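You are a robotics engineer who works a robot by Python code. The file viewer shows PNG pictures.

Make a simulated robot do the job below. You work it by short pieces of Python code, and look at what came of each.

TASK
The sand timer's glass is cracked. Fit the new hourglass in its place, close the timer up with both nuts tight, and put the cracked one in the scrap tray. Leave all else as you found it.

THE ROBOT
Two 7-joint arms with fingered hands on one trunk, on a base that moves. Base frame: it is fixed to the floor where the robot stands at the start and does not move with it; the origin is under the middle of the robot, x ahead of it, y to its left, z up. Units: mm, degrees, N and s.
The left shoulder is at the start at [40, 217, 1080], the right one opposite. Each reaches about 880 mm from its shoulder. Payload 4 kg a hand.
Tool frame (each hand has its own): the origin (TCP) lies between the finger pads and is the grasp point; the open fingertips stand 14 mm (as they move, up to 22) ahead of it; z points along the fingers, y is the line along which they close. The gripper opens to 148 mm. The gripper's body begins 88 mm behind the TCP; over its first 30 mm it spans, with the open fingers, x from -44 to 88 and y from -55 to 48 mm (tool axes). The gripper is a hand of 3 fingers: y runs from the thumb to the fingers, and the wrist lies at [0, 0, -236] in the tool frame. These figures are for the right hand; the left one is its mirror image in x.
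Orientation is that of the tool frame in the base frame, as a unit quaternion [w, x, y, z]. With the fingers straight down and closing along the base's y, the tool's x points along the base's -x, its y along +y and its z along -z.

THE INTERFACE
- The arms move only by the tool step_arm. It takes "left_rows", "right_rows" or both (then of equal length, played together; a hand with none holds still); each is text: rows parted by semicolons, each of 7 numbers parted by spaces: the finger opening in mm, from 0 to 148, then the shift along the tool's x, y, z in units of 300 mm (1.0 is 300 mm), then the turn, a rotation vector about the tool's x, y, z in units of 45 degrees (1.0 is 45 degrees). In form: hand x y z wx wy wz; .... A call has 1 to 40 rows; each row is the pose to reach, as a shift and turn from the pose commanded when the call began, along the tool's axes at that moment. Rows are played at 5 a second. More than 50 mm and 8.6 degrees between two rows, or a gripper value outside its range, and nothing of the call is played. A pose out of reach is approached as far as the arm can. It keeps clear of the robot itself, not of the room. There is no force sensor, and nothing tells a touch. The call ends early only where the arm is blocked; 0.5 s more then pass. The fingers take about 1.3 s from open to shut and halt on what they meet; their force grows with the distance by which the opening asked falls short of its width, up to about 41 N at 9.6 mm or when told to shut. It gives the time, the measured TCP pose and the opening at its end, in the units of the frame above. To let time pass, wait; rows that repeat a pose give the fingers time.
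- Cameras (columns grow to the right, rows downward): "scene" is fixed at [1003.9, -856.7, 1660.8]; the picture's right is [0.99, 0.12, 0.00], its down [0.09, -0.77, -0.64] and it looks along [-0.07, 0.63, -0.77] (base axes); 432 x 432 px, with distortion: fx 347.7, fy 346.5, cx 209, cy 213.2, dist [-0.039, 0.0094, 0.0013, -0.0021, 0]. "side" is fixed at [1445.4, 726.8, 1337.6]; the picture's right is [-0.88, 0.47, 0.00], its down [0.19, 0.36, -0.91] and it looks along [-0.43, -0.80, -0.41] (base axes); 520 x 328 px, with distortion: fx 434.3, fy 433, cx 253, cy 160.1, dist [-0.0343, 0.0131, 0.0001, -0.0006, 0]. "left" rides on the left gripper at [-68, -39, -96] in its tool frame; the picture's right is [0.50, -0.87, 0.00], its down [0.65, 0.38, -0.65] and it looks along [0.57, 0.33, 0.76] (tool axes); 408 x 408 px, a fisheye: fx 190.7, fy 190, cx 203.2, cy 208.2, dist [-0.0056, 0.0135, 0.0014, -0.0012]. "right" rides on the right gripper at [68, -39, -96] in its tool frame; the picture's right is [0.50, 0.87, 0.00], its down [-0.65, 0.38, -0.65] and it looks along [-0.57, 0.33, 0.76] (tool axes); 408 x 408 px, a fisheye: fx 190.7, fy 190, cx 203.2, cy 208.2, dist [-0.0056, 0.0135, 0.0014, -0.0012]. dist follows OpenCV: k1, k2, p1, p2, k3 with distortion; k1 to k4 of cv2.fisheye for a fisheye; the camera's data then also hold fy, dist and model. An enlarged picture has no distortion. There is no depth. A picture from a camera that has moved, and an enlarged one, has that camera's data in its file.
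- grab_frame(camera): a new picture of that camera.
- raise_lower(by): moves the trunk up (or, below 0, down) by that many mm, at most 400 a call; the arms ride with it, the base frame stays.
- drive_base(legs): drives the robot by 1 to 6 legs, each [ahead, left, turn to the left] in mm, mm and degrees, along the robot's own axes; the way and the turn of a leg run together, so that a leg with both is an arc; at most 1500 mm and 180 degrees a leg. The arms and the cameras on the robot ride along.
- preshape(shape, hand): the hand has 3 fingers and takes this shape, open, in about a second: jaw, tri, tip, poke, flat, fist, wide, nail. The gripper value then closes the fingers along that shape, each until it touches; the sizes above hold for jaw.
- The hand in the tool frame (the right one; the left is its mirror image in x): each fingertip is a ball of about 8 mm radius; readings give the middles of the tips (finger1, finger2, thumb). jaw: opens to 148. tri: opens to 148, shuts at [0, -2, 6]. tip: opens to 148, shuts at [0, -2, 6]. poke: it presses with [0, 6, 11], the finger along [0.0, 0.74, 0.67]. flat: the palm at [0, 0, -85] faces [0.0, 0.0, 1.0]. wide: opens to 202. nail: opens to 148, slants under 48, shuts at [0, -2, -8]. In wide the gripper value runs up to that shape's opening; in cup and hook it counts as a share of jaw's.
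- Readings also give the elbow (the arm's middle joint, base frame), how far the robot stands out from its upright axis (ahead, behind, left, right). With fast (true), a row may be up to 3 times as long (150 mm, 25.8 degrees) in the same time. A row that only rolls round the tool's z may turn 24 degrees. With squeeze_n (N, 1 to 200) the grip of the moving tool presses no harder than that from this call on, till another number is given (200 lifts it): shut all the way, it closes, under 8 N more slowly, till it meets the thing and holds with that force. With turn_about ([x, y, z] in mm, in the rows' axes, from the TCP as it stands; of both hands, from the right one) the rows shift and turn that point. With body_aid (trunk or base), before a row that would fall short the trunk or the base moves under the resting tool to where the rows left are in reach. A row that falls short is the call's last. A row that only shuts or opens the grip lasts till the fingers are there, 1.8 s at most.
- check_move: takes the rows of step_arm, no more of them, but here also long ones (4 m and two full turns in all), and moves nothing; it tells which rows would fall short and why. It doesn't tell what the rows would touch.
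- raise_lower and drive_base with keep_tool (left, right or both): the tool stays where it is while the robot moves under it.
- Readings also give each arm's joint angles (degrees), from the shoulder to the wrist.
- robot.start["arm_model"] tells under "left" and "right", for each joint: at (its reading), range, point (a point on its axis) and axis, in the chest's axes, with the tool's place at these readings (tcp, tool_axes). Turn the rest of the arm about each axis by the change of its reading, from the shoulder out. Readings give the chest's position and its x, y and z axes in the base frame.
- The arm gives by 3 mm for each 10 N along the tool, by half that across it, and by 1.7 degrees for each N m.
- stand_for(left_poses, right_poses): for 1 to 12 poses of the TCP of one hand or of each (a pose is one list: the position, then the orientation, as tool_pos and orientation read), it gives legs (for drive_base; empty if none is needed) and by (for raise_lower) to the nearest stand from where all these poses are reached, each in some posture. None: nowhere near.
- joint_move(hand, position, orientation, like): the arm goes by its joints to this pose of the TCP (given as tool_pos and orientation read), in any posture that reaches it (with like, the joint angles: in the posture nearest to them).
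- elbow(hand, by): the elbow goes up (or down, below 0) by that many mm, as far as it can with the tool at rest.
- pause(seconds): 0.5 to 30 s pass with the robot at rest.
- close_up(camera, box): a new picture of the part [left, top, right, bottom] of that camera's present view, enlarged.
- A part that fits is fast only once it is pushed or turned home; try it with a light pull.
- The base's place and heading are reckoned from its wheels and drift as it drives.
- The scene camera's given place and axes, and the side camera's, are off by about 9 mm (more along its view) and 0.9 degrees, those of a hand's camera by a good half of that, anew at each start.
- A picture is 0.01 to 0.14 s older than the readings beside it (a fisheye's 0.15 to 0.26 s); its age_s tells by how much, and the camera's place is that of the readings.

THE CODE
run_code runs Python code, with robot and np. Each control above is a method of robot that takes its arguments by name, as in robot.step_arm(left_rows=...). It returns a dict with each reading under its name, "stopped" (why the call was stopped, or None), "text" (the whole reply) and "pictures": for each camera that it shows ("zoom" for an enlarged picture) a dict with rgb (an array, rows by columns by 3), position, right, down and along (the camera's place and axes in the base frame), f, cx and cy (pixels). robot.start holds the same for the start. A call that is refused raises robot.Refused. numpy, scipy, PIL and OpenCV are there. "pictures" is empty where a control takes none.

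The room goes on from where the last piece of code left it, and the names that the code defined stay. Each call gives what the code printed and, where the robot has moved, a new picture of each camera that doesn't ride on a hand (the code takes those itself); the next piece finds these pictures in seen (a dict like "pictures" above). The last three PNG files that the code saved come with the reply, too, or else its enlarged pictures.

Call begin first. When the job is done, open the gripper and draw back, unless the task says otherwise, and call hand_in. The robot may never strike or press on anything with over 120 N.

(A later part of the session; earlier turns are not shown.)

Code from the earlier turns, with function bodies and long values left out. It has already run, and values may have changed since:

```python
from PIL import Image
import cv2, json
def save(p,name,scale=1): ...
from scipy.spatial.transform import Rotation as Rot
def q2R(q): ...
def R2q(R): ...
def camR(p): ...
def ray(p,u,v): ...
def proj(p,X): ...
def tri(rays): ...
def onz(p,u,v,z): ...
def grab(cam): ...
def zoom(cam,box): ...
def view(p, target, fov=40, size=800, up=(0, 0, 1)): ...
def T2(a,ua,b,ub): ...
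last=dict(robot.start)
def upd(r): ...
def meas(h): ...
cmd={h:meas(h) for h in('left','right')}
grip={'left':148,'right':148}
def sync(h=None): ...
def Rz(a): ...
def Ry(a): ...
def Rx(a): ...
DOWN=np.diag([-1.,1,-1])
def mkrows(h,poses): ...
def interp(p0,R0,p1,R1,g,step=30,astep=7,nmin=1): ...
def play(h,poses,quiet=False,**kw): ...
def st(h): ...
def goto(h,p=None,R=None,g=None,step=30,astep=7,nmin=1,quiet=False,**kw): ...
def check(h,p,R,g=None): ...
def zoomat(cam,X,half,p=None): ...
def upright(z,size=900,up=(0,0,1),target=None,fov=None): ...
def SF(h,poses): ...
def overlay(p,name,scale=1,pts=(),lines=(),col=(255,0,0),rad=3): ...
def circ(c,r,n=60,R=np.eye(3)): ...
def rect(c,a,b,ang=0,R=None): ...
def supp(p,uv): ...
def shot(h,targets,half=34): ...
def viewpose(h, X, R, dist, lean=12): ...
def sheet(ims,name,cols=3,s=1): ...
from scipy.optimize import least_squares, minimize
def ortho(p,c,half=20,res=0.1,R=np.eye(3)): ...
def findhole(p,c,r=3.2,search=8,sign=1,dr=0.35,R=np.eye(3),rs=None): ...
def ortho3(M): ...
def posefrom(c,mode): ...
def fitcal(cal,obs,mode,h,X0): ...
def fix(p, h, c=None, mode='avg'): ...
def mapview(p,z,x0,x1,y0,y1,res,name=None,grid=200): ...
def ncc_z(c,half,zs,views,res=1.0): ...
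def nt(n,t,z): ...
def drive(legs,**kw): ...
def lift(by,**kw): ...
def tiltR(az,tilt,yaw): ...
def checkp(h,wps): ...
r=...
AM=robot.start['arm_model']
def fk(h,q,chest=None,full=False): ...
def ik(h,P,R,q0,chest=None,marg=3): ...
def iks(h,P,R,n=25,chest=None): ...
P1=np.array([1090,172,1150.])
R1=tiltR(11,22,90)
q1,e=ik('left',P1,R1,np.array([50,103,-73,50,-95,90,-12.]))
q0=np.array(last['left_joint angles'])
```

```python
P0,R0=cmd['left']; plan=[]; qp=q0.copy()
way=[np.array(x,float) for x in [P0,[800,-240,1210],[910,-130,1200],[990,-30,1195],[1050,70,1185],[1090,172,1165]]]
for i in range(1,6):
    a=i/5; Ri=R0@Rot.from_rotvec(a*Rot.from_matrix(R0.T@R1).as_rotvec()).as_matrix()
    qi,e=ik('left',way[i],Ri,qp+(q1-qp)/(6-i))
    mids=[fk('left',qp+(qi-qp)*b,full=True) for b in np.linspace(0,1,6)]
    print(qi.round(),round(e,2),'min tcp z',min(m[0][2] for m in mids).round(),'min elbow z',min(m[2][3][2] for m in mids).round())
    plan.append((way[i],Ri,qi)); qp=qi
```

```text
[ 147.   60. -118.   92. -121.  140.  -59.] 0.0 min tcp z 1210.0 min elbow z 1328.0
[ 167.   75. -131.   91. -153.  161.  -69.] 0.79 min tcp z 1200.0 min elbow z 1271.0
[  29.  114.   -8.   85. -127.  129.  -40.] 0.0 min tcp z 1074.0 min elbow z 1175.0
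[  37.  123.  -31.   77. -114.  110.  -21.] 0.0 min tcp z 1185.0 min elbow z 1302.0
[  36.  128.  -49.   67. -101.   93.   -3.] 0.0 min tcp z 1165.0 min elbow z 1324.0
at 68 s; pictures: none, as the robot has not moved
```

```python
lift(70)
q0=np.array(last['left_joint angles']); P0,R0=cmd['left']
def ikw(h,P,R,q0,w,chest=None,marg=4):
    rg=np.array(AM[h]['range']); lo,hi=rg[:,0]+marg,rg[:,1]-marg
    def f(q):
        p,r=fk(h,q,chest); return np.r_[p-P,200*Rot.from_matrix(r@R.T).as_rotvec(),np.array(w)*(q-q0)]
    s=least_squares(f,np.clip(q0,lo+.1,hi-.1),bounds=(lo,hi)); return s.x,np.linalg.norm(s.fun[:6])
W=[([800,-220,1230],tiltR(-40,15,-5),[130,65,-105,90,-115,125,-50]),
   ([980,-100,1200],tiltR(-25,25,30),[125,88,-100,85,-125,120,-30]),
   ([980,-100,1200],tiltR(-25,25,30),[45,92,-20,85,-125,120,-30]),
   ([1060,50,1190],tiltR(0,25,60),[45,108,-40,75,-110,105,-20]),
   ([1090,172,1160],R1,[45,118,-58,65,-100,92,-5])]
plan=[];qp=q0
for P,R_,qg in W:
    qi,e=ikw('left',np.array(P,float),R_,np.array(qg,float),[.05,.05,.002,.002,.002,.002,.002])
    mids=[fk('left',qp+(qi-qp)*b,full=True) for b in np.linspace(0,1,8)]
    print(qi.round(),round(e,2),'min tcp z',min(m[0][2] for m in mids).round(),'min elbow z',min(m[2][3][2] for m in mids).round())
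    plan.append((np.array(P,float),R_,qi)); qp=qi
```

```text
chest [272.5, 12.7, 1227.0]
[ 130.   71.  -94.  111. -139.  147.  -43.] 0.0 min tcp z 1230.0 min elbow z 1322.0
[  89.   93.  -52.  102. -160.  143.  -44.] 0.4 min tcp z 1195.0 min elbow z 1246.0
[  48.   99.  -20.  102. -143.  127.  -30.] 0.01 min tcp z 1194.0 min elbow z 1247.0
[  50.  117.  -42.   89. -125.  103.  -11.] 0.01 min tcp z 1190.0 min elbow z 1282.0
[  47.  124.  -59.   76. -107.   88.    6.] 0.0 min tcp z 1160.0 min elbow z 1342.0
at 69 s; pictures: scene, side
```

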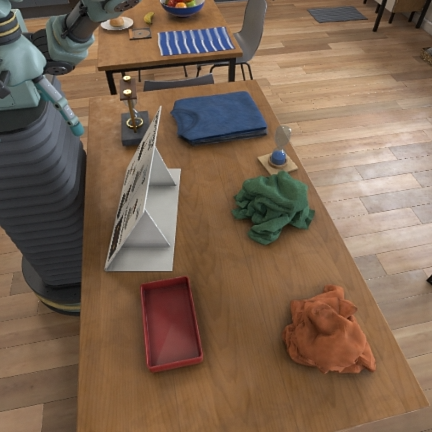

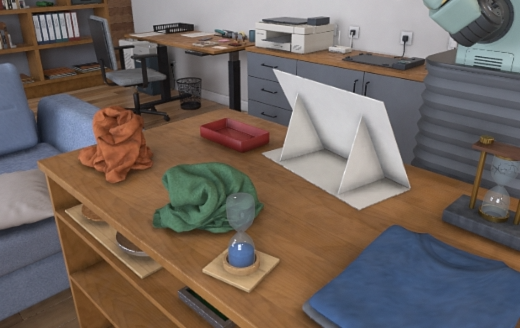

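```python
def jm(h,P,R,like=None):
    kw={} if like is None else dict(like=[float(x) for x in like])
    r=upd(robot.joint_move(hand=h,position=[float(x) for x in P],orientation=[float(x) for x in R2q(R)],**kw))
    if r['stopped']: sync(h)
    else: cmd[h]=(np.array(P,float),R)
    st(h); print('   elbow',last[h+'_elbow'],'chest z',last['chest position'][2]); return r
for P,R_,qi in plan:
    r=jm('left',P,R_,qi)
    if r['stopped'] or np.abs(np.array(last['left_joint angles'])-qi).max()>30: print('differs'); break
upd(robot.pause(seconds=0.5))
p=fix(grab('left'),'left'); save(p,'a.png',2)
```

```text
left t 71.3 pos [ 799.3 -220.9 1229.4] err [-0.7 -0.9 -0.6] aerr [ 0.042 -0.057  0.035] grip 147.7 J [131.9, 71.4, -95.1, 112.2, -138.1, 146.9, -42.7]
   elbow [844.7, 52.0, 1323.0] chest z 1228.5
left t 74.0 pos [ 980.3  -98.3 1198.4] err [ 0.3  1.7 -1.6] aerr [-0.191  0.206  0.206] grip 147.7 J [105.3, 93.8, -68.0, 103.7, -161.1, 144.4, -44.2]
   elbow [834.6, 166.5, 1244.9] chest z 1235.5
left t 76.9 pos [ 981.7  -99.  1199.6] err [ 1.7  1.  -0.4] aerr [-0.143  0.082  0.114] grip 147.7 J [51.2, 101.7, -25.7, 104.1, -137.8, 120.9, -25.9]
   elbow [822.3, 192.5, 1300.2] chest z 1240.1
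left t 79.1 pos [1060.3   49.2 1190.4] err [ 0.3 -0.8  0.4] aerr [ 0.008 -0.114 -0.246] grip 147.7 J [50.2, 118.4, -44.4, 91.0, -122.4, 99.8, -8.5]
   elbow [767.9, 252.7, 1352.1] chest z 1236.9
left t 80.5 pos [1089.3  171.1 1159.7] err [-0.7 -0.9 -0.3] aerr [ 0.231  0.232 -0.113] grip 147.7 J [47.9, 125.0, -60.6, 77.4, -106.2, 85.6, 7.3]
   elbow [748.2, 270.4, 1376.6] chest z 1239.4
at 81 s; pictures: scene, side, a.png
```

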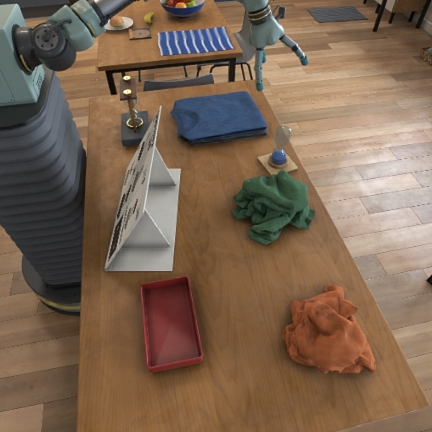

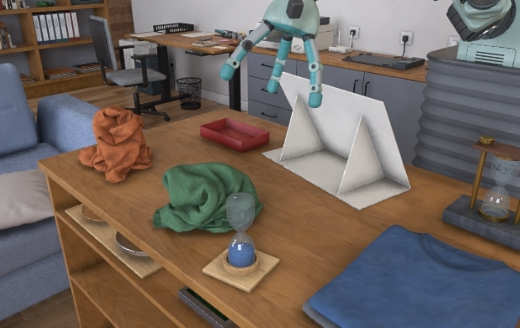

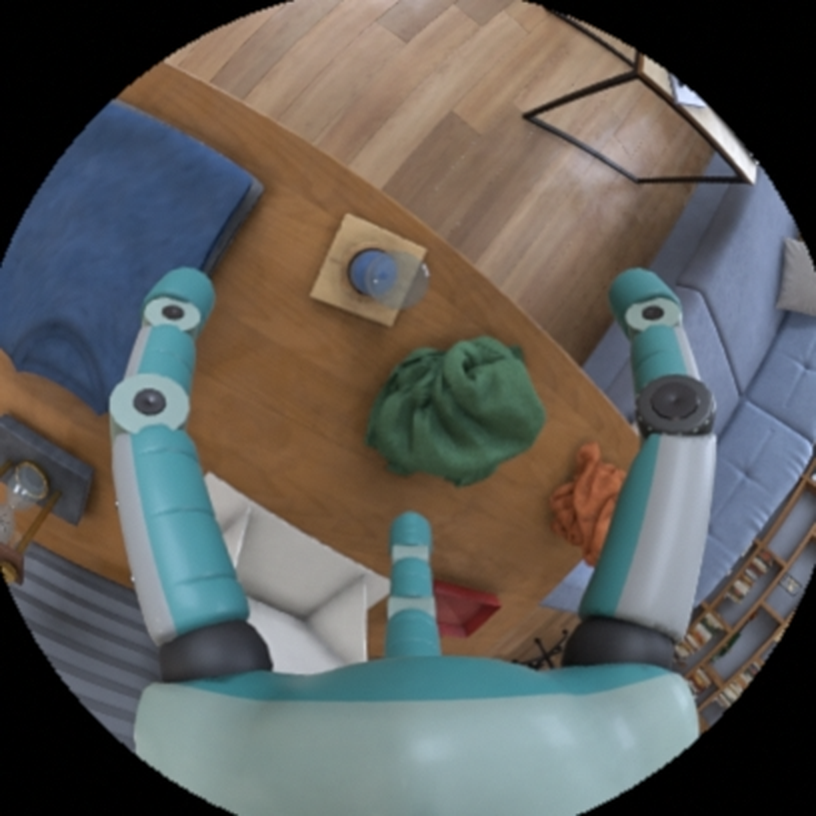

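```python
def look(h,X,half=34):
    c=shot(h,[X],half); return fix(c['z'][0],h,c),fix(c['full'],h,c)
G=onz(p,368/2,270/2,810); print(G)
G=np.array([G[0],G[1],885])
gv=[look('left',G,40)]
goto('left',[1110,172,1060],tiltR(11,20,90)); gv.append(look('left',G,55))
goto('left',[1060,130,1040],tiltR(11,20,170)); gv.append(look('left',G,60))
goto('left',[1080,120,1040],tiltR(11,20,10)); gv.append(look('left',G,60))
print(last['left_elbow'],last['chest position'])
sheet([g[0] for g in gv],'a.png',cols=2,s=1.5)
```

```text
[1144.679  166.974  810.   ]
left t 82.9 pos [1108.5  172.2 1058.9] err [-1.5  0.2 -1.1] aerr [ 0.041  0.    -0.158] grip 147.7 J [55.5, 117.9, -75.5, 74.5, -105.1, 74.6, 11.8]
left t 86.3 pos [1061.   130.4 1040.5] err [1.  0.4 0.5] aerr [ 0.326 -0.158  0.147] grip 147.7 J [65.0, 119.7, -78.9, 91.9, -118.8, 80.4, 106.0]
left t 92.0 pos [1078.4  119.7 1040.5] err [-1.6 -0.3  0.5] aerr [0.198 0.095 0.058] grip 147.7 J [44.4, 118.8, -72.3, 86.5, -103.1, 66.6, -51.6]
[774.9, 248.7, 1350.3] [272.6, 14.6, 1237.2]
at 93 s; pictures: scene, side, a.png
```

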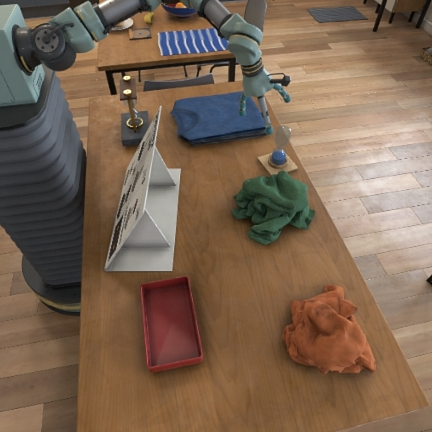

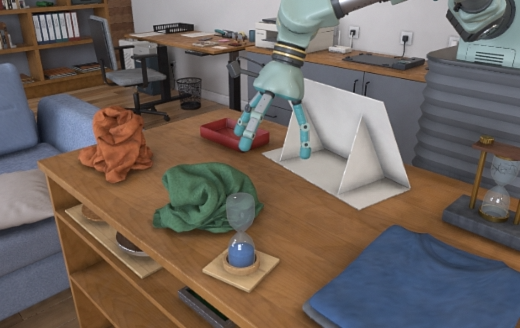

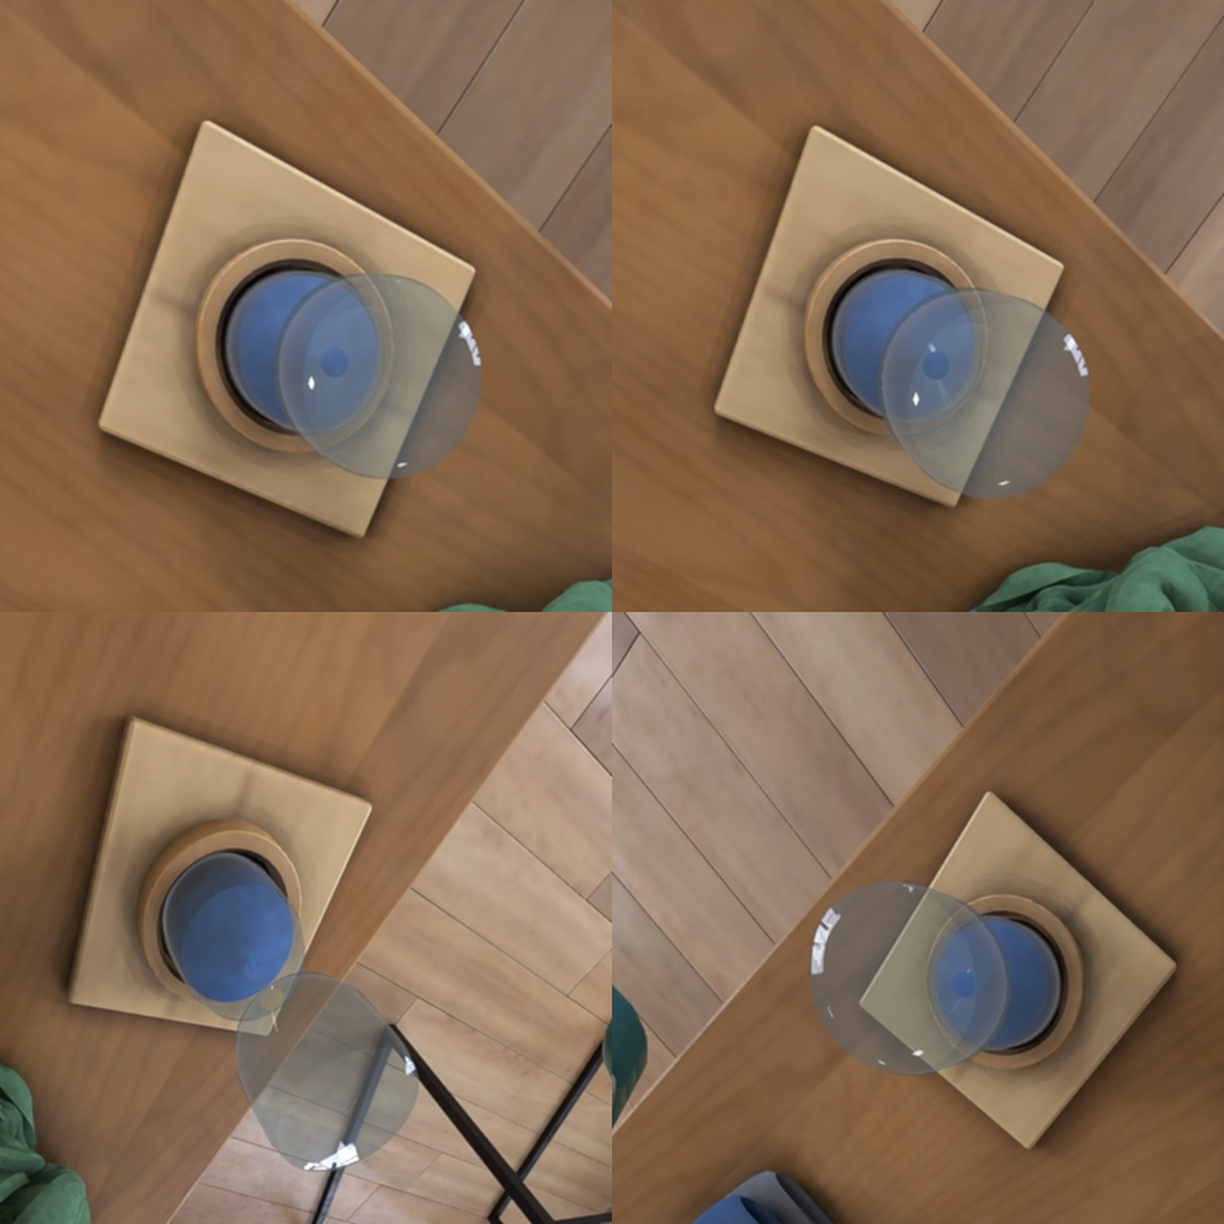

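```python
def sp(k,u,v,cols=2,s=1.5,w=408): return ((u+0.5)/s-0.5-(k%cols)*w,(v+0.5)/s-0.5-(k//cols)*w)
def tris(views,pts,**kw): return tri([ray(views[k],*sp(k,*uv,**kw)) for k,uv in enumerate(pts) if uv is not None])
Z=[g[0] for g in gv]
neck,e=tris(Z,[(335,362),(936,365),(271,998),(963,983)]); print('neck',neck,e)
for pts in [[(205,121),(813,126),(372,805),(1176,967)],[(100,428),(716,410),(134,717),(1031,1147)],[(362,537),(956,506),(71,1002),(861,1002)],[(476,269),(1063,265),(268,1034),(989,793)]]:
    print(tris(Z,pts))
# profile from the side camera
zd2=zoom('side',[200,185,285,280]); 
c0=np.array([1141.9,112.9,882]); a=c0-zd2['position']; a[2]=0; a/=np.linalg.norm(a); r_=np.cross(a,[0,0,1])
im,_=ortho(zd2,c0,95,0.2,R=np.stack([r_,[0,0,1],-a],1)); 
for k in range(-90,91,10):
    y=int(475-k/0.2); cv2.line(im,(0,y),(40,y),(255,255,255),1); cv2.putText(im,str(k),(42,y+4),0,0.4,(255,255,255),1)
    cv2.line(im,(y,0),(y,20),(255,255,255),1)
Image.fromarray(im).save('a.png')
```

```text
neck [1145.933  163.621  883.872] [0.869 0.929 1.563 1.108]
(array([1139.384,  197.872,  870.609]), array([ 42.857,  42.943,  30.739, 109.778]))
(array([1071.086,  180.959,  806.883]), array([0.892, 0.729, 0.904, 0.9  ]))
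(array([1111.923,  143.191,  947.945]), array([10.236, 10.32 , 53.883, 44.737]))
(array([1220.064,  146.852,  808.807]), array([0.525, 1.183, 1.465, 0.245]))
at 93 s; pictures: a.png
```

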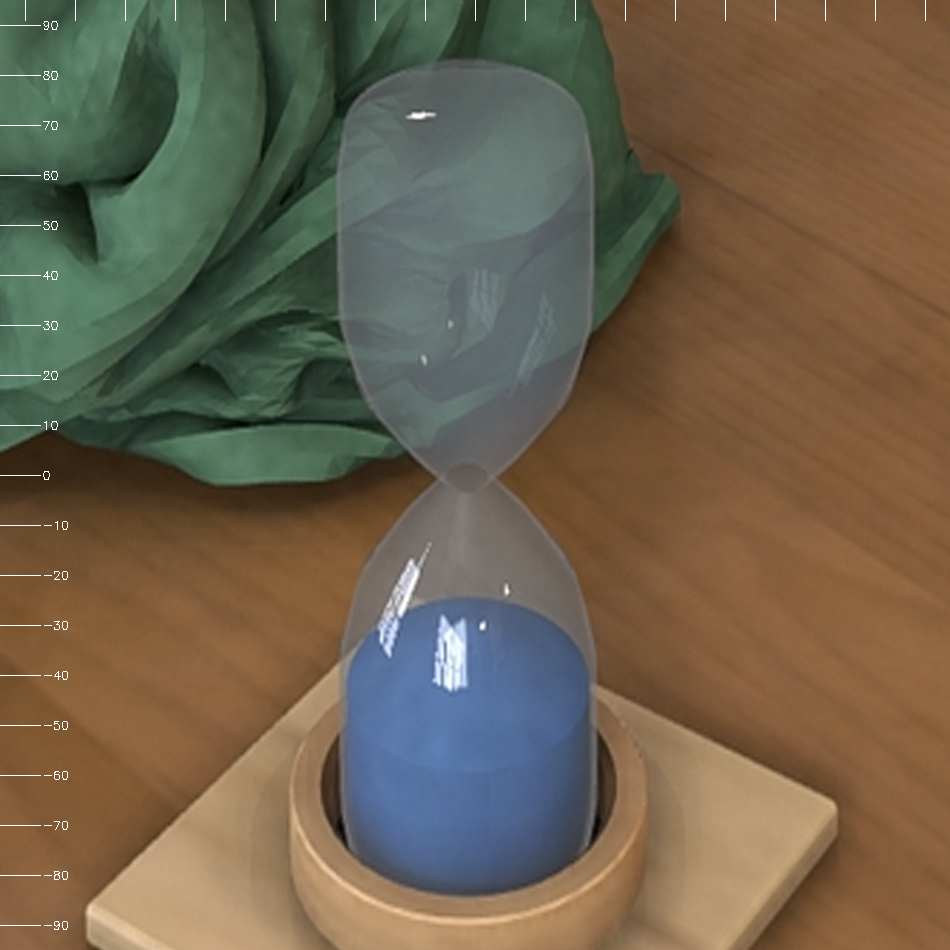

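```python
FT={}
for shape in ('tip','tri','jaw'):
    upd(robot.preshape(shape=shape,hand='right'))
    for g in (100,70,50,28,10,0):
        goto('right',g=g,nmin=2,quiet=True); upd(robot.pause(seconds=0.5))
        FT[shape,g]=np.array(last['right_fingertips']); print(shape,g,last['right_grip_width'],last['right_fingertips'])
goto('right',g=148,quiet=True)
C=np.array(last['chest position']); Rc=np.array(last['chest axes']).T
for dz in (0,-60):
    for tilt in (4,6,8,10,12):
        q,e=ik('left',np.array([1146,163.6,945]),tiltR(10,tilt,100),np.array([50,103,-73,42,-95,81,0.]),chest=(C+[0,0,dz],Rc)); print(dz,tilt,q.round(),round(e,1))
```

```text
tip 100 97.4 [[50.1, 29.2, 6.4], [-49.4, 29.4, 5.6], [0.0, -57.9, 6.4]]
tip 70 70.7 [[37.6, 22.7, 5.0], [-37.1, 21.9, 4.9], [-0.4, -43.2, 6.0]]
tip 50 50.5 [[27.4, 16.0, 5.6], [-29.0, 17.0, 6.8], [-0.4, -33.2, 6.0]]
tip 28 27.2 [[19.2, 10.8, 5.7], [-19.2, 10.6, 5.6], [0.5, -21.7, 5.5]]
tip 10 9.6 [[11.4, 5.8, 6.3], [-10.7, 6.1, 5.8], [0.1, -13.3, 6.5]]
tip 0 0.0 [[4.8, 3.9, 4.5], [-5.0, 3.6, 5.9], [0.4, -3.9, 5.3]]
tri 100 99.6 [[49.5, 28.7, 5.7], [-50.5, 29.4, 5.8], [0.0, -57.8, 6.2]]
tri 70 69.2 [[36.8, 21.6, 5.9], [-36.5, 22.0, 5.7], [-0.2, -42.6, 6.2]]
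tri 50 51.1 [[28.6, 15.2, 5.1], [-27.4, 16.9, 6.3], [-0.2, -33.6, 6.0]]
tri 28 27.3 [[19.5, 10.8, 5.1], [-19.0, 11.0, 6.6], [0.3, -22.2, 5.8]]
tri 10 10.2 [[11.0, 5.8, 5.4], [-10.2, 6.6, 4.9], [0.0, -13.1, 6.3]]
tri 0 0.0 [[5.2, 3.0, 5.0], [-4.5, 3.8, 5.3], [1.0, -4.6, 5.1]]
jaw 100 98.8 [[50.3, 29.4, 6.0], [-49.5, 28.8, 6.0], [0.3, -58.0, 6.1]]
jaw 70 69.9 [[36.7, 22.3, 5.9], [-37.6, 21.1, 6.0], [0.2, -42.2, 6.2]]
jaw 50 50.8 [[28.7, 15.9, 5.4], [-27.3, 15.7, 6.2], [0.2, -34.0, 5.6]]
jaw 28 27.5 [[18.6, 11.2, 5.9], [-19.1, 11.4, 6.3], [-0.1, -21.2, 6.4]]
jaw 10 10.3 [[11.5, 5.9, 5.6], [-10.6, 5.7, 6.1], [-0.1, -13.6, 5.8]]
jaw 0 0.0 [[4.6, 2.9, 5.4], [-5.1, 2.8, 6.0], [-0.2, -4.7, 6.0]]
0 4 [  46.   84.  -59.   11. -106.   94.  -22.] 4.9
0 6 [ 48.  87. -74.  16. -93.  89. -18.] 0.0
0 8 [ 47.  93. -81.  30. -84.  80.  -7.] 0.0
0 10 [ 49.  96. -84.  37. -83.  75.  -1.] 0.0
0 12 [ 50.  98. -87.  43. -83.  70.   4.] 0.0
-60 4 [  67.   85.  -42.   11. -150.  107.  -28.] 3.2
-60 6 [  56.   91.  -59.   23. -120.  101.  -18.] 0.0
-60 8 [  47.   96.  -65.   33. -103.   92.   -9.] 0.0
-60 10 [ 48.  99. -70.  39. -98.  86.  -3.] 0.0
-60 12 [ 49. 102. -73.  45. -96.  81.   2.] 0.0
at 132 s; pictures: scene, side
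```

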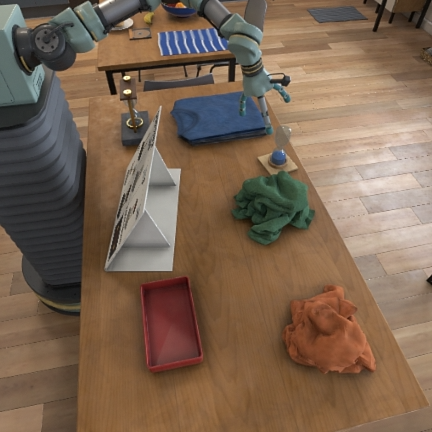

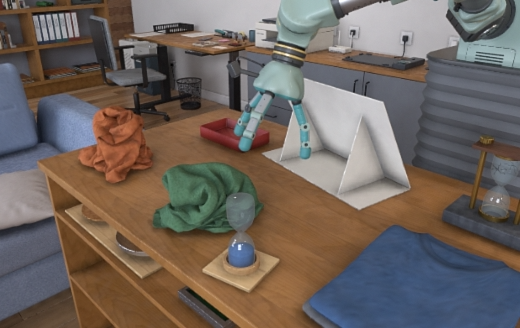

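```python
upd(robot.preshape(shape='tri',hand='left'))
Rg=tiltR(10,9,100)
Pg=np.array([neck[0],neck[1],934])-6*Rg[:,2]
goto('left',[1120,155,1040],Rg,g=100)
goto('left',Pg+[-5,-1,50],Rg,step=15)
z,f=look('left',neck+[0,0,40],70)
def glasslines(c,R=np.eye(3)):
    return [circ(np.array(c)+R[:,2]*dz,r,R=R) for dz,r in [(70,22),(62,25.5),(36,25.5),(0,4),(-36,25.5),(-70,22)]]
overlay(z,'a.png',2,lines=glasslines(neck))
save(zoom('side',[190,140,300,280]),'b.png',2); print(last['left_elbow'])
```

```text
left t 136.5 pos [1121.3  155.1 1040.3] err [1.3 0.1 0.3] aerr [ 0.116 -0.031 -0.059] grip 99.4 J [43.3, 107.9, -66.9, 53.2, -95.7, 86.6, 3.4]
left t 137.8 pos [1141.   164.3  990.8] err [0.991 1.842 0.874] aerr [ 0.108  0.137 -0.145] grip 99.4 J [45.1, 100.7, -73.1, 41.6, -91.0, 82.6, -2.0]
[827.4, 184.5, 1271.1]
at 138 s; pictures: scene, side, a.png, b.png
```

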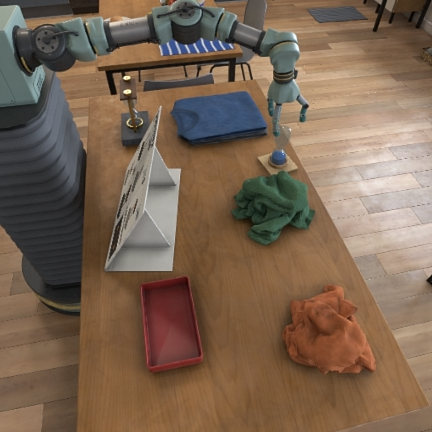

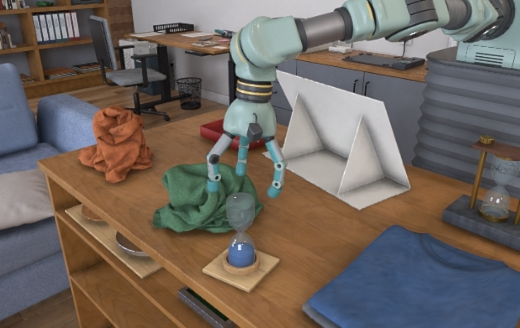

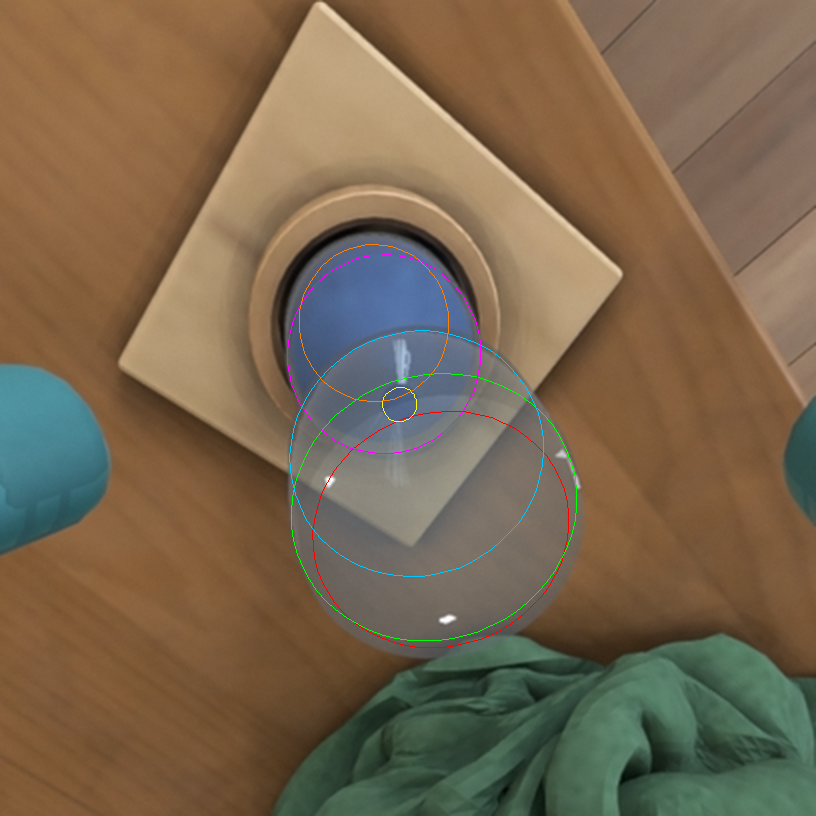

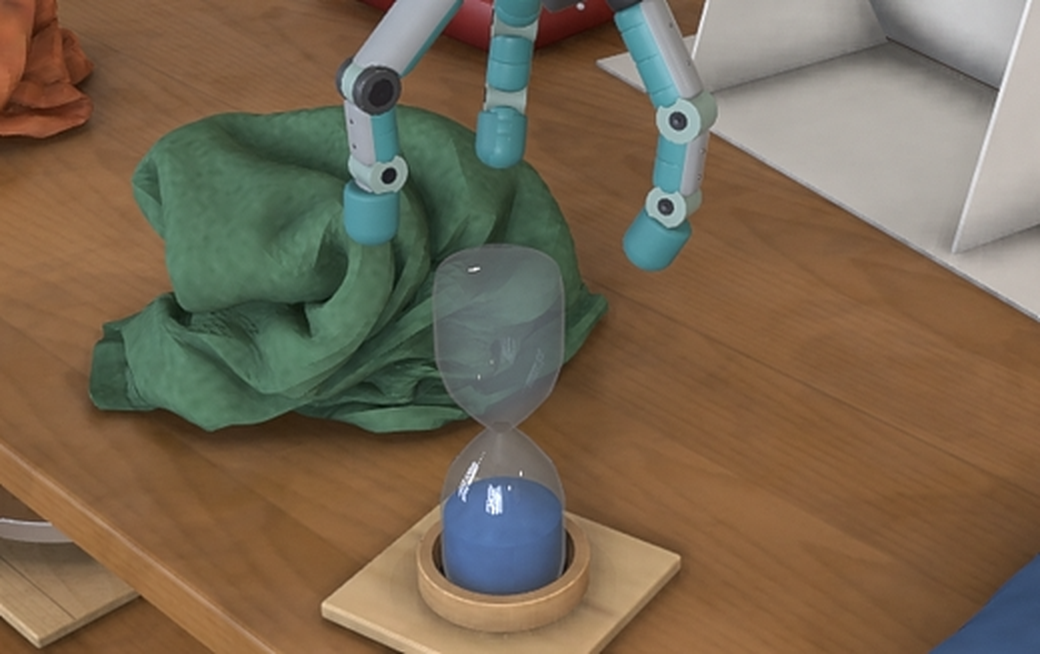

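```python
goto('left',Pg,Rg,step=10)
goto('left',g=66,nmin=2)
goto('left',g=0,squeeze_n=8)
upd(robot.pause(seconds=0.5)); print(last['left_fingertips'],last['left_grip_width'])
z,f=look('left',neck+[0,0,40],90)
overlay(z,'a.png',2,lines=glasslines(neck))
save(zoom('side',[190,160,300,290]),'b.png',2); print(last['left_elbow'])
```

```text
left t 139.9 pos [1145.7  162.2  940.3] err [ 0.691 -1.258  0.374] aerr [ 0.034  0.05  -0.152] grip 99.4 J [45.6, 95.5, -83.2, 35.7, -80.0, 75.4, -3.6]
left t 141.7 pos [1145.7  162.3  940.2] err [ 0.691 -1.158  0.274] aerr [ 0.122 -0.024 -0.146] grip 66.2 J [45.6, 95.5, -83.2, 35.6, -80.0, 75.4, -3.7]
left t 143.2 pos [1145.7  162.3  939.9] err [ 0.691 -1.158 -0.026] aerr [ 0.122 -0.024 -0.146] grip 45.7 J [45.6, 95.5, -83.2, 35.6, -80.1, 75.5, -3.7]
[[-27.0, 17.0, 6.3], [26.9, 15.9, 6.2], [-0.1, -30.0, 6.5]] 45.8
[835.5, 164.8, 1243.4]
at 144 s; pictures: scene, side, a.png, b.png
```

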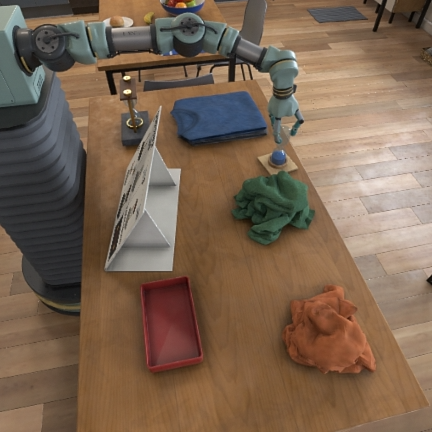

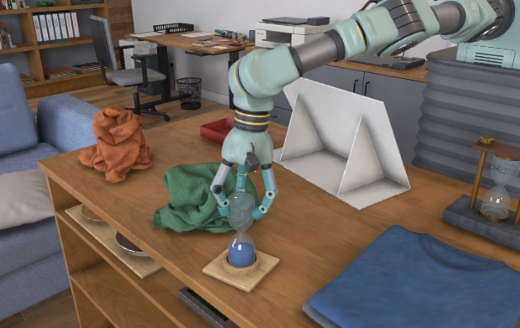

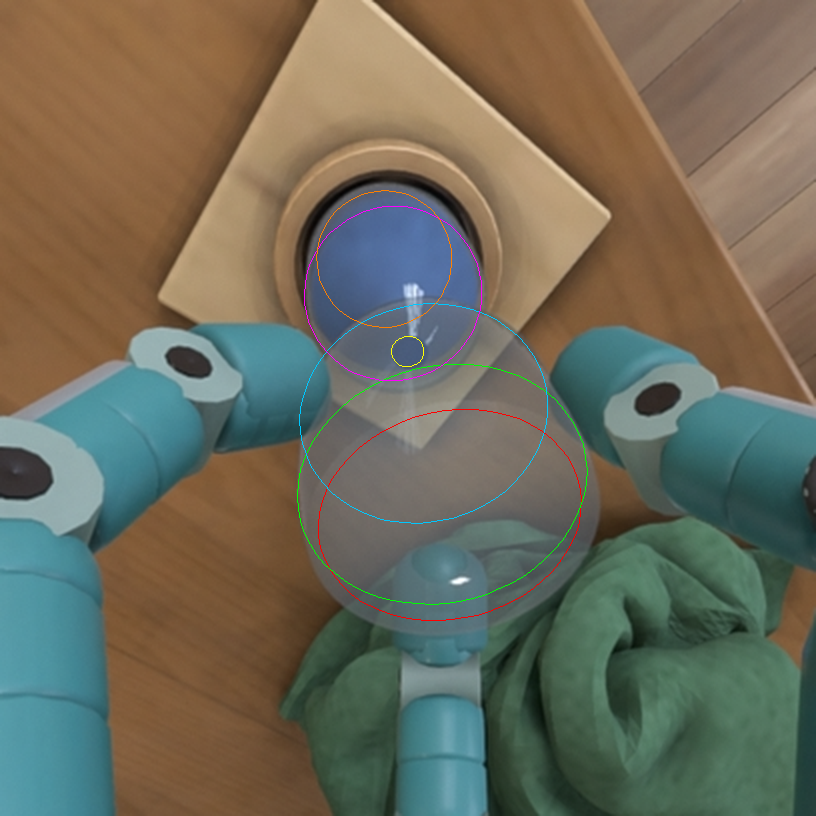

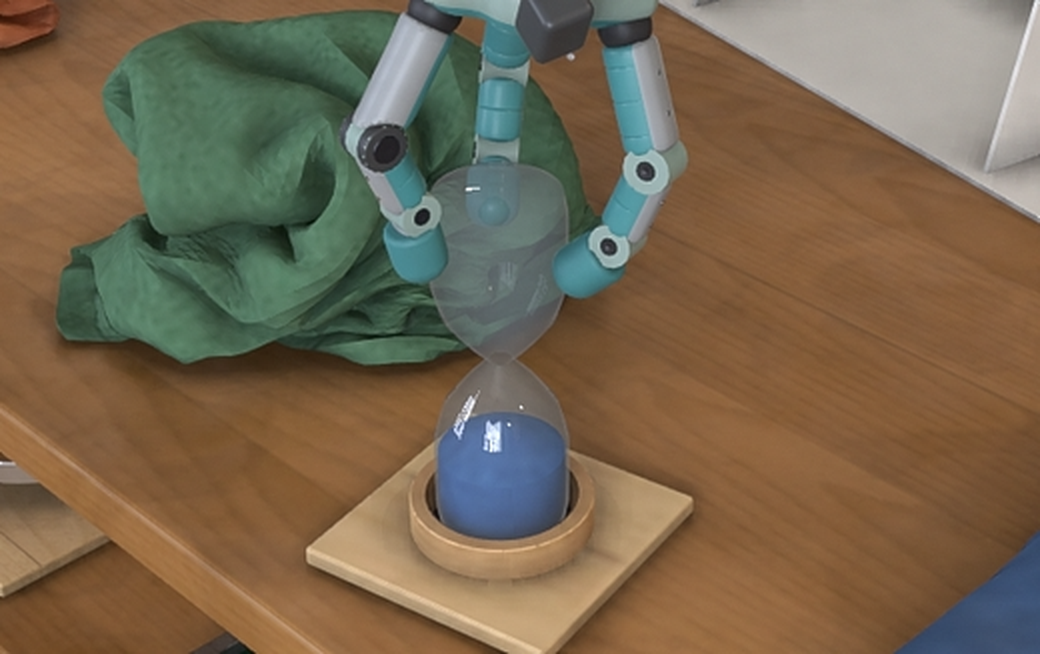

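```python
goto('left',Pg+[0,0,35],Rg,step=5)
z,f=look('left',neck+[0,0,75],90)
overlay(z,'a.png',2,lines=glasslines(neck+[0,0,35]))
save(zoom('side',[190,160,300,290]),'b.png',2); save(zoom('scene',[240,95,320,175]),'c.png',2); print(last['left_elbow'],last['left_fingertips'])
```

```text
left t 146.1 pos [1145.5  163.4  974. ] err [ 0.491 -0.058 -0.926] aerr [ 0.122 -0.024 -0.146] grip 45.8 J [44.6, 98.5, -75.3, 38.4, -88.0, 80.7, -3.2]
[829.8, 175.8, 1260.2] [[-27.0, 17.0, 6.3], [26.9, 15.9, 6.2], [-0.1, -30.0, 6.5]]
at 147 s; pictures: scene, side, a.png, b.png, c.png
```

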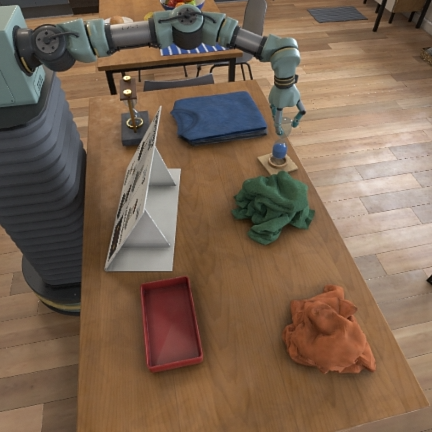

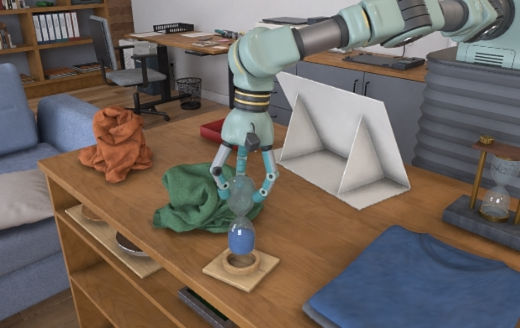

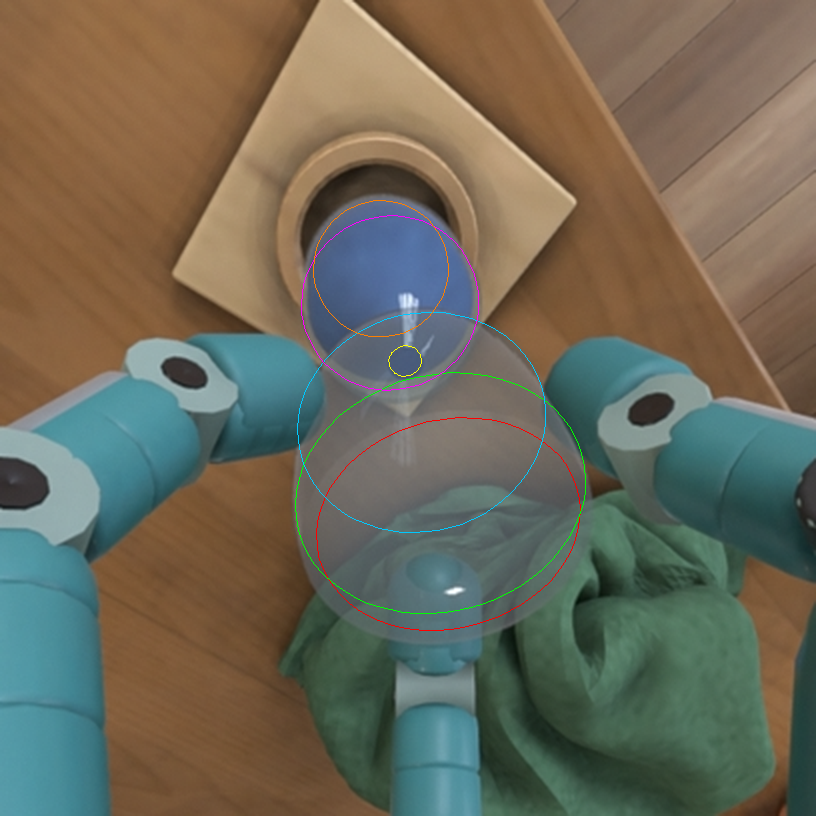

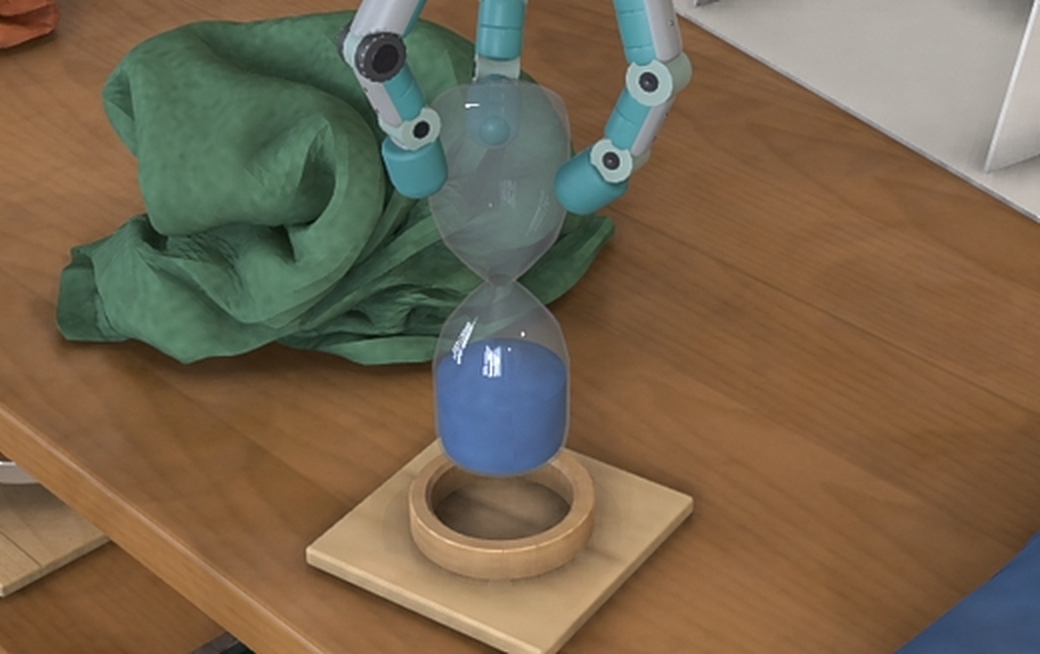

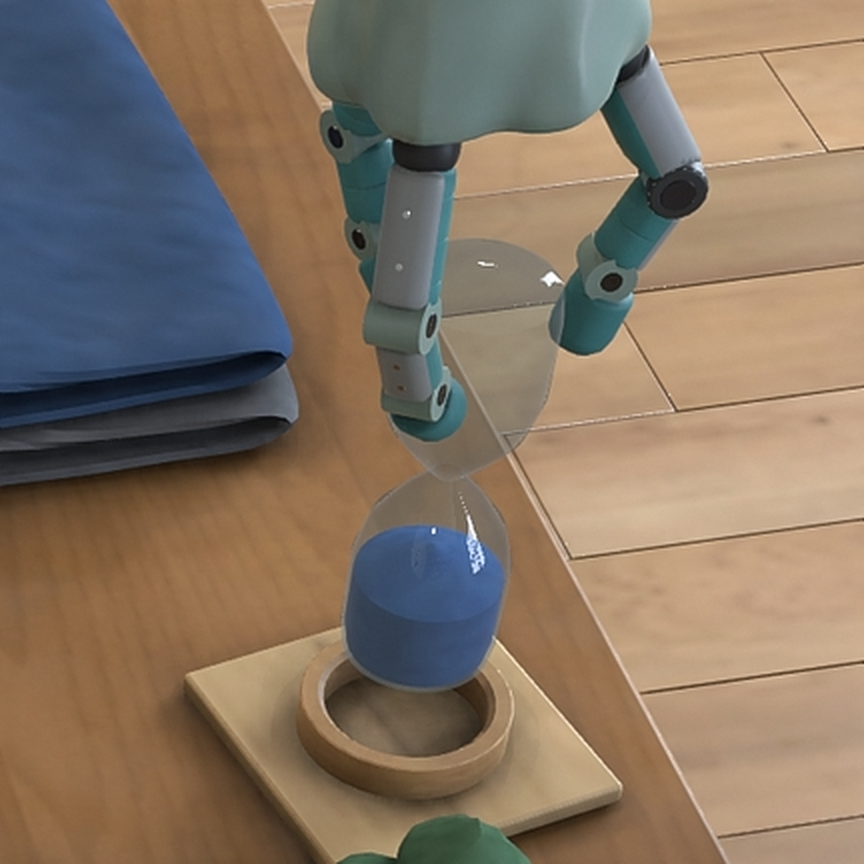

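```python
goto('left',[1110,158,1060],Rg,step=15)
goto('left',[1080,150,1150],Rg,step=15)
print(last['trunk travel left (down, up)'])
lift(80)
st('left')
Rg=cmd['left'][1].copy()
q0=np.array(last['left_joint angles'])
W=[([1060,50,1235],-15,[48,112,-45,80,-120,105,-10]),
   ([1020,-60,1235],-30,[55,98,-35,85,-130,115,-20]),
   ([1020,-60,1235],-30,[100,92,-80,85,-130,125,-20]),
   ([900,-170,1235],-50,[120,75,-95,90,-130,130,-20]),
   ([780,-250,1235],-70,[128,58,-100,95,-120,130,-20]),
   ([660,-330,1235],-85,[130,42,-108,95,-101,120,-20])]
plan=[];qp=q0; ga=Rg.T@[0,0,1]
for P,yaw,qg in W:
    R_=Rz(yaw)@Rg
    qi,e=ikw('left',np.array(P,float),R_,np.array(qg,float),[.1,.03,.002,.002,.002,.002,.002])
    mids=[fk('left',qp+(qi-qp)*b,full=True) for b in np.linspace(0,1,8)]
    print(qi.round(),round(e,2),'min tcp z',min(m[0][2] for m in mids).round(),'min elbow z',min(m[2][3][2] for m in mids).round(),'max tilt',max(np.degrees(np.arccos(min(1,(m[1]@ga)[2]))) for m in mids).round(1))
    plan.append((np.array(P,float),R_,qi)); qp=qi
```

```text
left t 148.4 pos [1109.9  156.9 1060.5] err [-0.1 -1.1  0.5] aerr [ 0.122 -0.024 -0.146] grip 45.7 J [45.2, 110.9, -66.8, 57.7, -97.6, 88.2, 4.9]
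left t 150.3 pos [1077.1  149.6 1149.4] err [-2.9 -0.4 -0.6] aerr [ 0.122 -0.024 -0.146] grip 45.7 J [37.3, 120.0, -55.3, 64.7, -97.5, 96.9, 4.5]
[-408.0, 97.0]
chest [274.7, 13.7, 1319.0]
left t 152.0 pos [1078.4  148.9 1229.4] err [0. 0. 0.] aerr [0. 0. 0.] grip 45.5 J [38.3, 119.7, -54.8, 64.6, -99.1, 98.2, 4.2]
[  48.  109.  -40.   74. -126.  118.   -3.] 0.0 min tcp z 1226.0 min elbow z 1402.0 max tilt 1.3
[  55.   93.  -29.   83. -153.  142.  -16.] 0.0 min tcp z 1229.0 min elbow z 1345.0 max tilt 1.2
[  91.   92.  -61.   83. -160.  147.  -21.] 0.61 min tcp z 1233.0 min elbow z 1334.0 max tilt 0.0
[ 120.   84.  -95.  103. -141.  139.   -4.] 0.0 min tcp z 1232.0 min elbow z 1333.0 max tilt 0.7
[ 128.   71. -108.  114. -119.  119.   13.] 0.0 min tcp z 1235.0 min elbow z 1351.0 max tilt 0.7
[ 130.   50. -116.  114. -102.   97.   25.] 0.0 min tcp z 1235.0 min elbow z 1404.0 max tilt 0.4
at 152 s; pictures: scene, side
```

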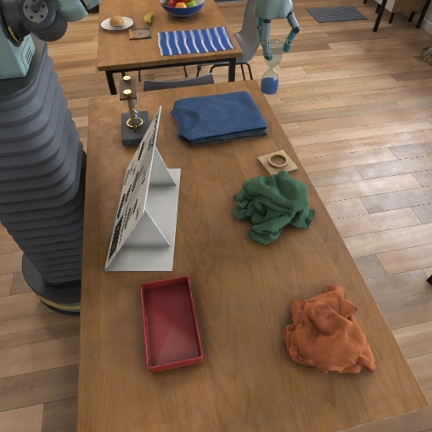

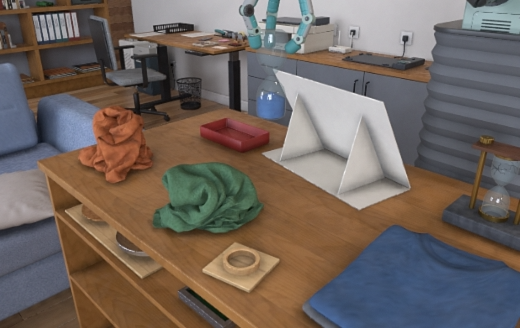

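```python
for P,R_,qi in plan[:3]:
    r=jm('left',P,R_,qi)
    if r['stopped']: break
z,f=look('left',cmd['left'][0]+[0,0,-20],90)
overlay(z,'a.png',2,lines=glasslines(cmd['left'][0]+[0,0,-56]))
P0,R0=cmd['left']
checkp('left',[([900,-170,1255],Rz(-50)@Rg),([780,-250,1255],Rz(-70)@Rg),([660,-330,1255],Rz(-85)@Rg)]);
```

```text
left t 153.5 pos [1060.4   50.9 1234.9] err [ 0.4  0.9 -0.1] aerr [ 0.277  0.104 -0.029] grip 45.5 J [49.0, 108.8, -40.4, 73.8, -126.6, 118.5, -3.1]
   elbow [802.4, 215.3, 1402.2] chest z 1319.6
left t 155.9 pos [1021.2  -60.  1234.6] err [ 1.2  0.  -0.4] aerr [-0.061  0.265 -0.117] grip 45.5 J [49.0, 95.1, -23.8, 82.6, -149.5, 139.4, -14.9]
   elbow [834.5, 163.5, 1351.5] chest z 1317.9
left t 157.7 pos [1018.8  -59.4 1235.6] err [-1.2  0.6  0.6] aerr [-0.061  0.265 -0.117] grip 45.5 J [56.4, 93.2, -27.4, 82.3, -157.5, 146.6, -20.8]
   elbow [838.0, 154.4, 1337.7] chest z 1311.3
9 every row is in reach
at 158 s; pictures: scene, side, a.png
```

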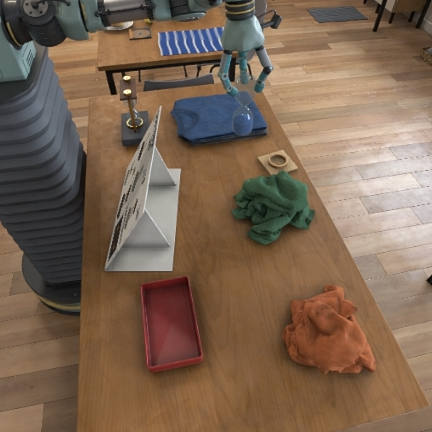

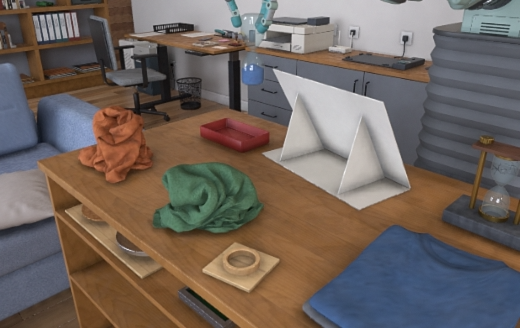

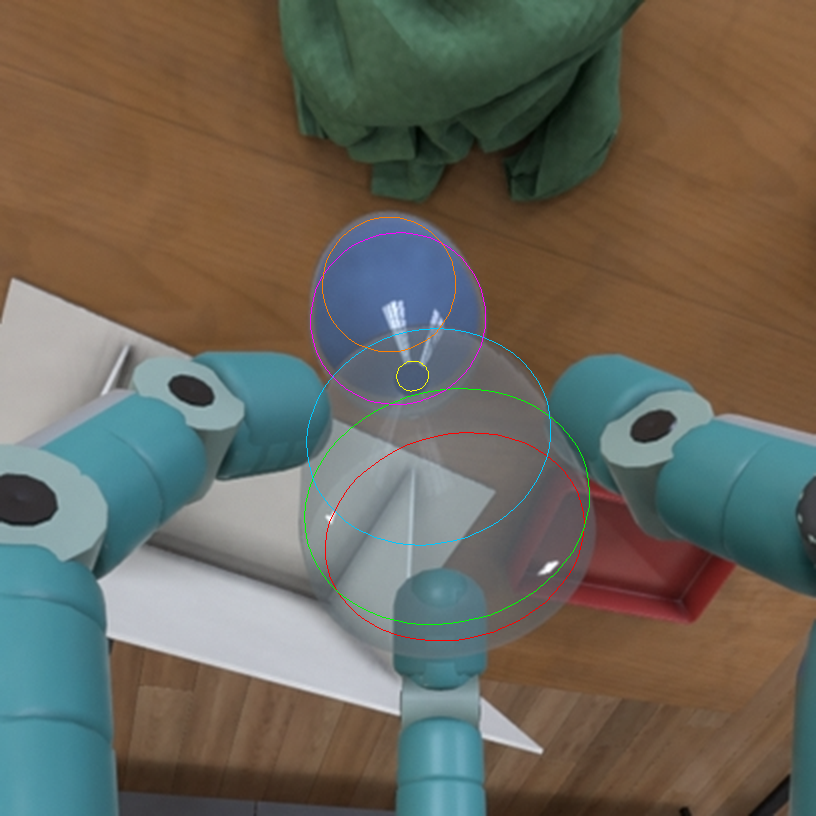

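```python
for P,yaw,qg in [([950,-125,1250],-45,[110,88,-85,95,-150,145,-10]),([860,-200,1255],-58,[125,78,-98,105,-135,135,0]),([760,-270,1255],-72,[130,65,-108,112,-118,118,13]),([660,-330,1255],-85,[132,48,-116,110,-102,100,25])]:
    qp=np.array(last['left_joint angles']); R_=Rz(yaw)@Rg
    qi,e=ikw('left',np.array(P,float),R_,np.array(qg,float),[.1,.03,.002,.002,.002,.002,.002])
    mids=[fk('left',qp+(qi-qp)*b,full=True) for b in np.linspace(0,1,8)]
    mz=min(m[0][2] for m in mids); mt=max(np.degrees(np.arccos(min(1,(m[1]@ga)[2]))) for m in mids)
    print(qi.round(),round(e,2),'min tcp z',mz.round(),'max tilt',mt.round(1))
    if mz<1222 or mt>12 or e>2: print('not ok'); break
    r=jm('left',P,R_,qi)
    if r['stopped']: break
```

```text
[ 110.   87.  -78.   94. -159.  155.  -25.] 0.0 min tcp z 1233.0 max tilt 1.5
left t 161.4 pos [ 950.3 -125.4 1250.9] err [ 0.3 -0.4  0.9] aerr [0.032 0.241 0.076] grip 45.5 J [81.6, 87.0, -48.2, 94.8, -164.6, 159.6, -28.9]
   elbow [848.0, 119.7, 1331.7] chest z 1317.9
[ 125.   79.  -99.  105. -136.  137.   -3.] 0.0 min tcp z 1249.0 max tilt 0.0
left t 163.7 pos [ 859.8 -199.9 1254.6] err [-0.2  0.1 -0.4] aerr [-0.148  0.04   0.105] grip 45.5 J [128.0, 79.2, -100.6, 105.5, -135.5, 138.3, -3.2]
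   elbow [848.9, 86.5, 1367.8] chest z 1315.1
[ 130.   66. -109.  111. -116.  118.   13.] 0.0 min tcp z 1255.0 max tilt 0.6
left t 165.1 pos [ 759.8 -269.2 1254.8] err [-0.2  0.8 -0.2] aerr [-0.179  0.17   0.126] grip 45.4 J [128.3, 66.5, -105.0, 112.4, -117.3, 120.7, 13.0]
   elbow [840.1, 20.0, 1419.1] chest z 1315.5
[ 132.   49. -115.  112. -101.  100.   22.] 0.0 min tcp z 1255.0 max tilt 0.3
left t 166.5 pos [ 659.1 -329.9 1254. ] err [-0.9  0.1 -1. ] aerr [0.06  0.14  0.009] grip 45.4 J [131.3, 50.2, -112.7, 112.9, -101.8, 102.3, 22.3]
   elbow [801.9, -59.1, 1475.2] chest z 1316.1
at 167 s; pictures: scene, side
```

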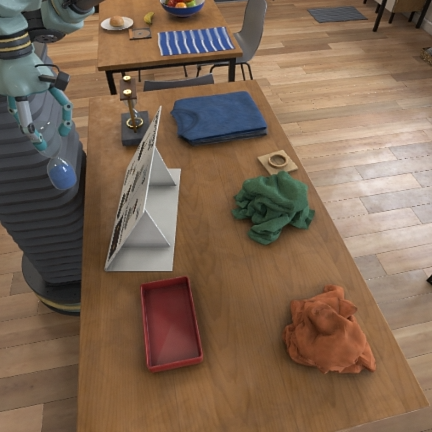

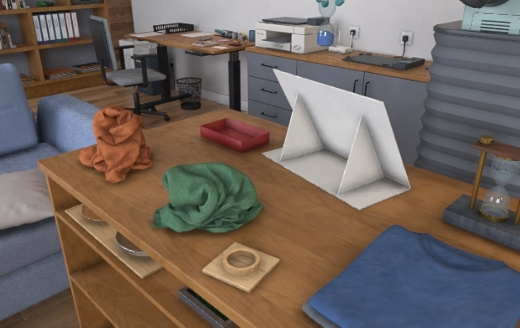

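```python
drive([[-70,-150,0]])
drive([[0,0,90]])
st('left');st('right')
upd(robot.pause(seconds=0.5))
p=fix(grab('left'),'left'); save(p,'a.png',2)
mapview(p,800,250,950,-150,650,0.8,'b.png',100);
```

```text
base [107.1, 36.6, -71.5] n,t 113.04916372114535 5.464117673483284 out [518.0, 276.0, 556.0, 532.0]
base [107.8, 35.1, 14.3] n,t 113.3057371491021 3.828828684935226 out [517.0, 276.0, 555.0, 533.0]
left t 173.0 pos [ 481.5  397.9 1255.4] err [0. 0. 0.] aerr [0. 0. 0.] grip 45.4 J [131.3, 50.3, -112.6, 112.9, -101.9, 102.3, 22.3]
right t 173.0 pos [ 576.5 -103.9 1328.7] err [0. 0. 0.] aerr [0. 0. 0.] grip 146.6 J [131.3, 46.7, -101.3, 103.0, -104.1, 128.3, 101.1]
at 173 s; pictures: scene, side, a.png, b.png
```

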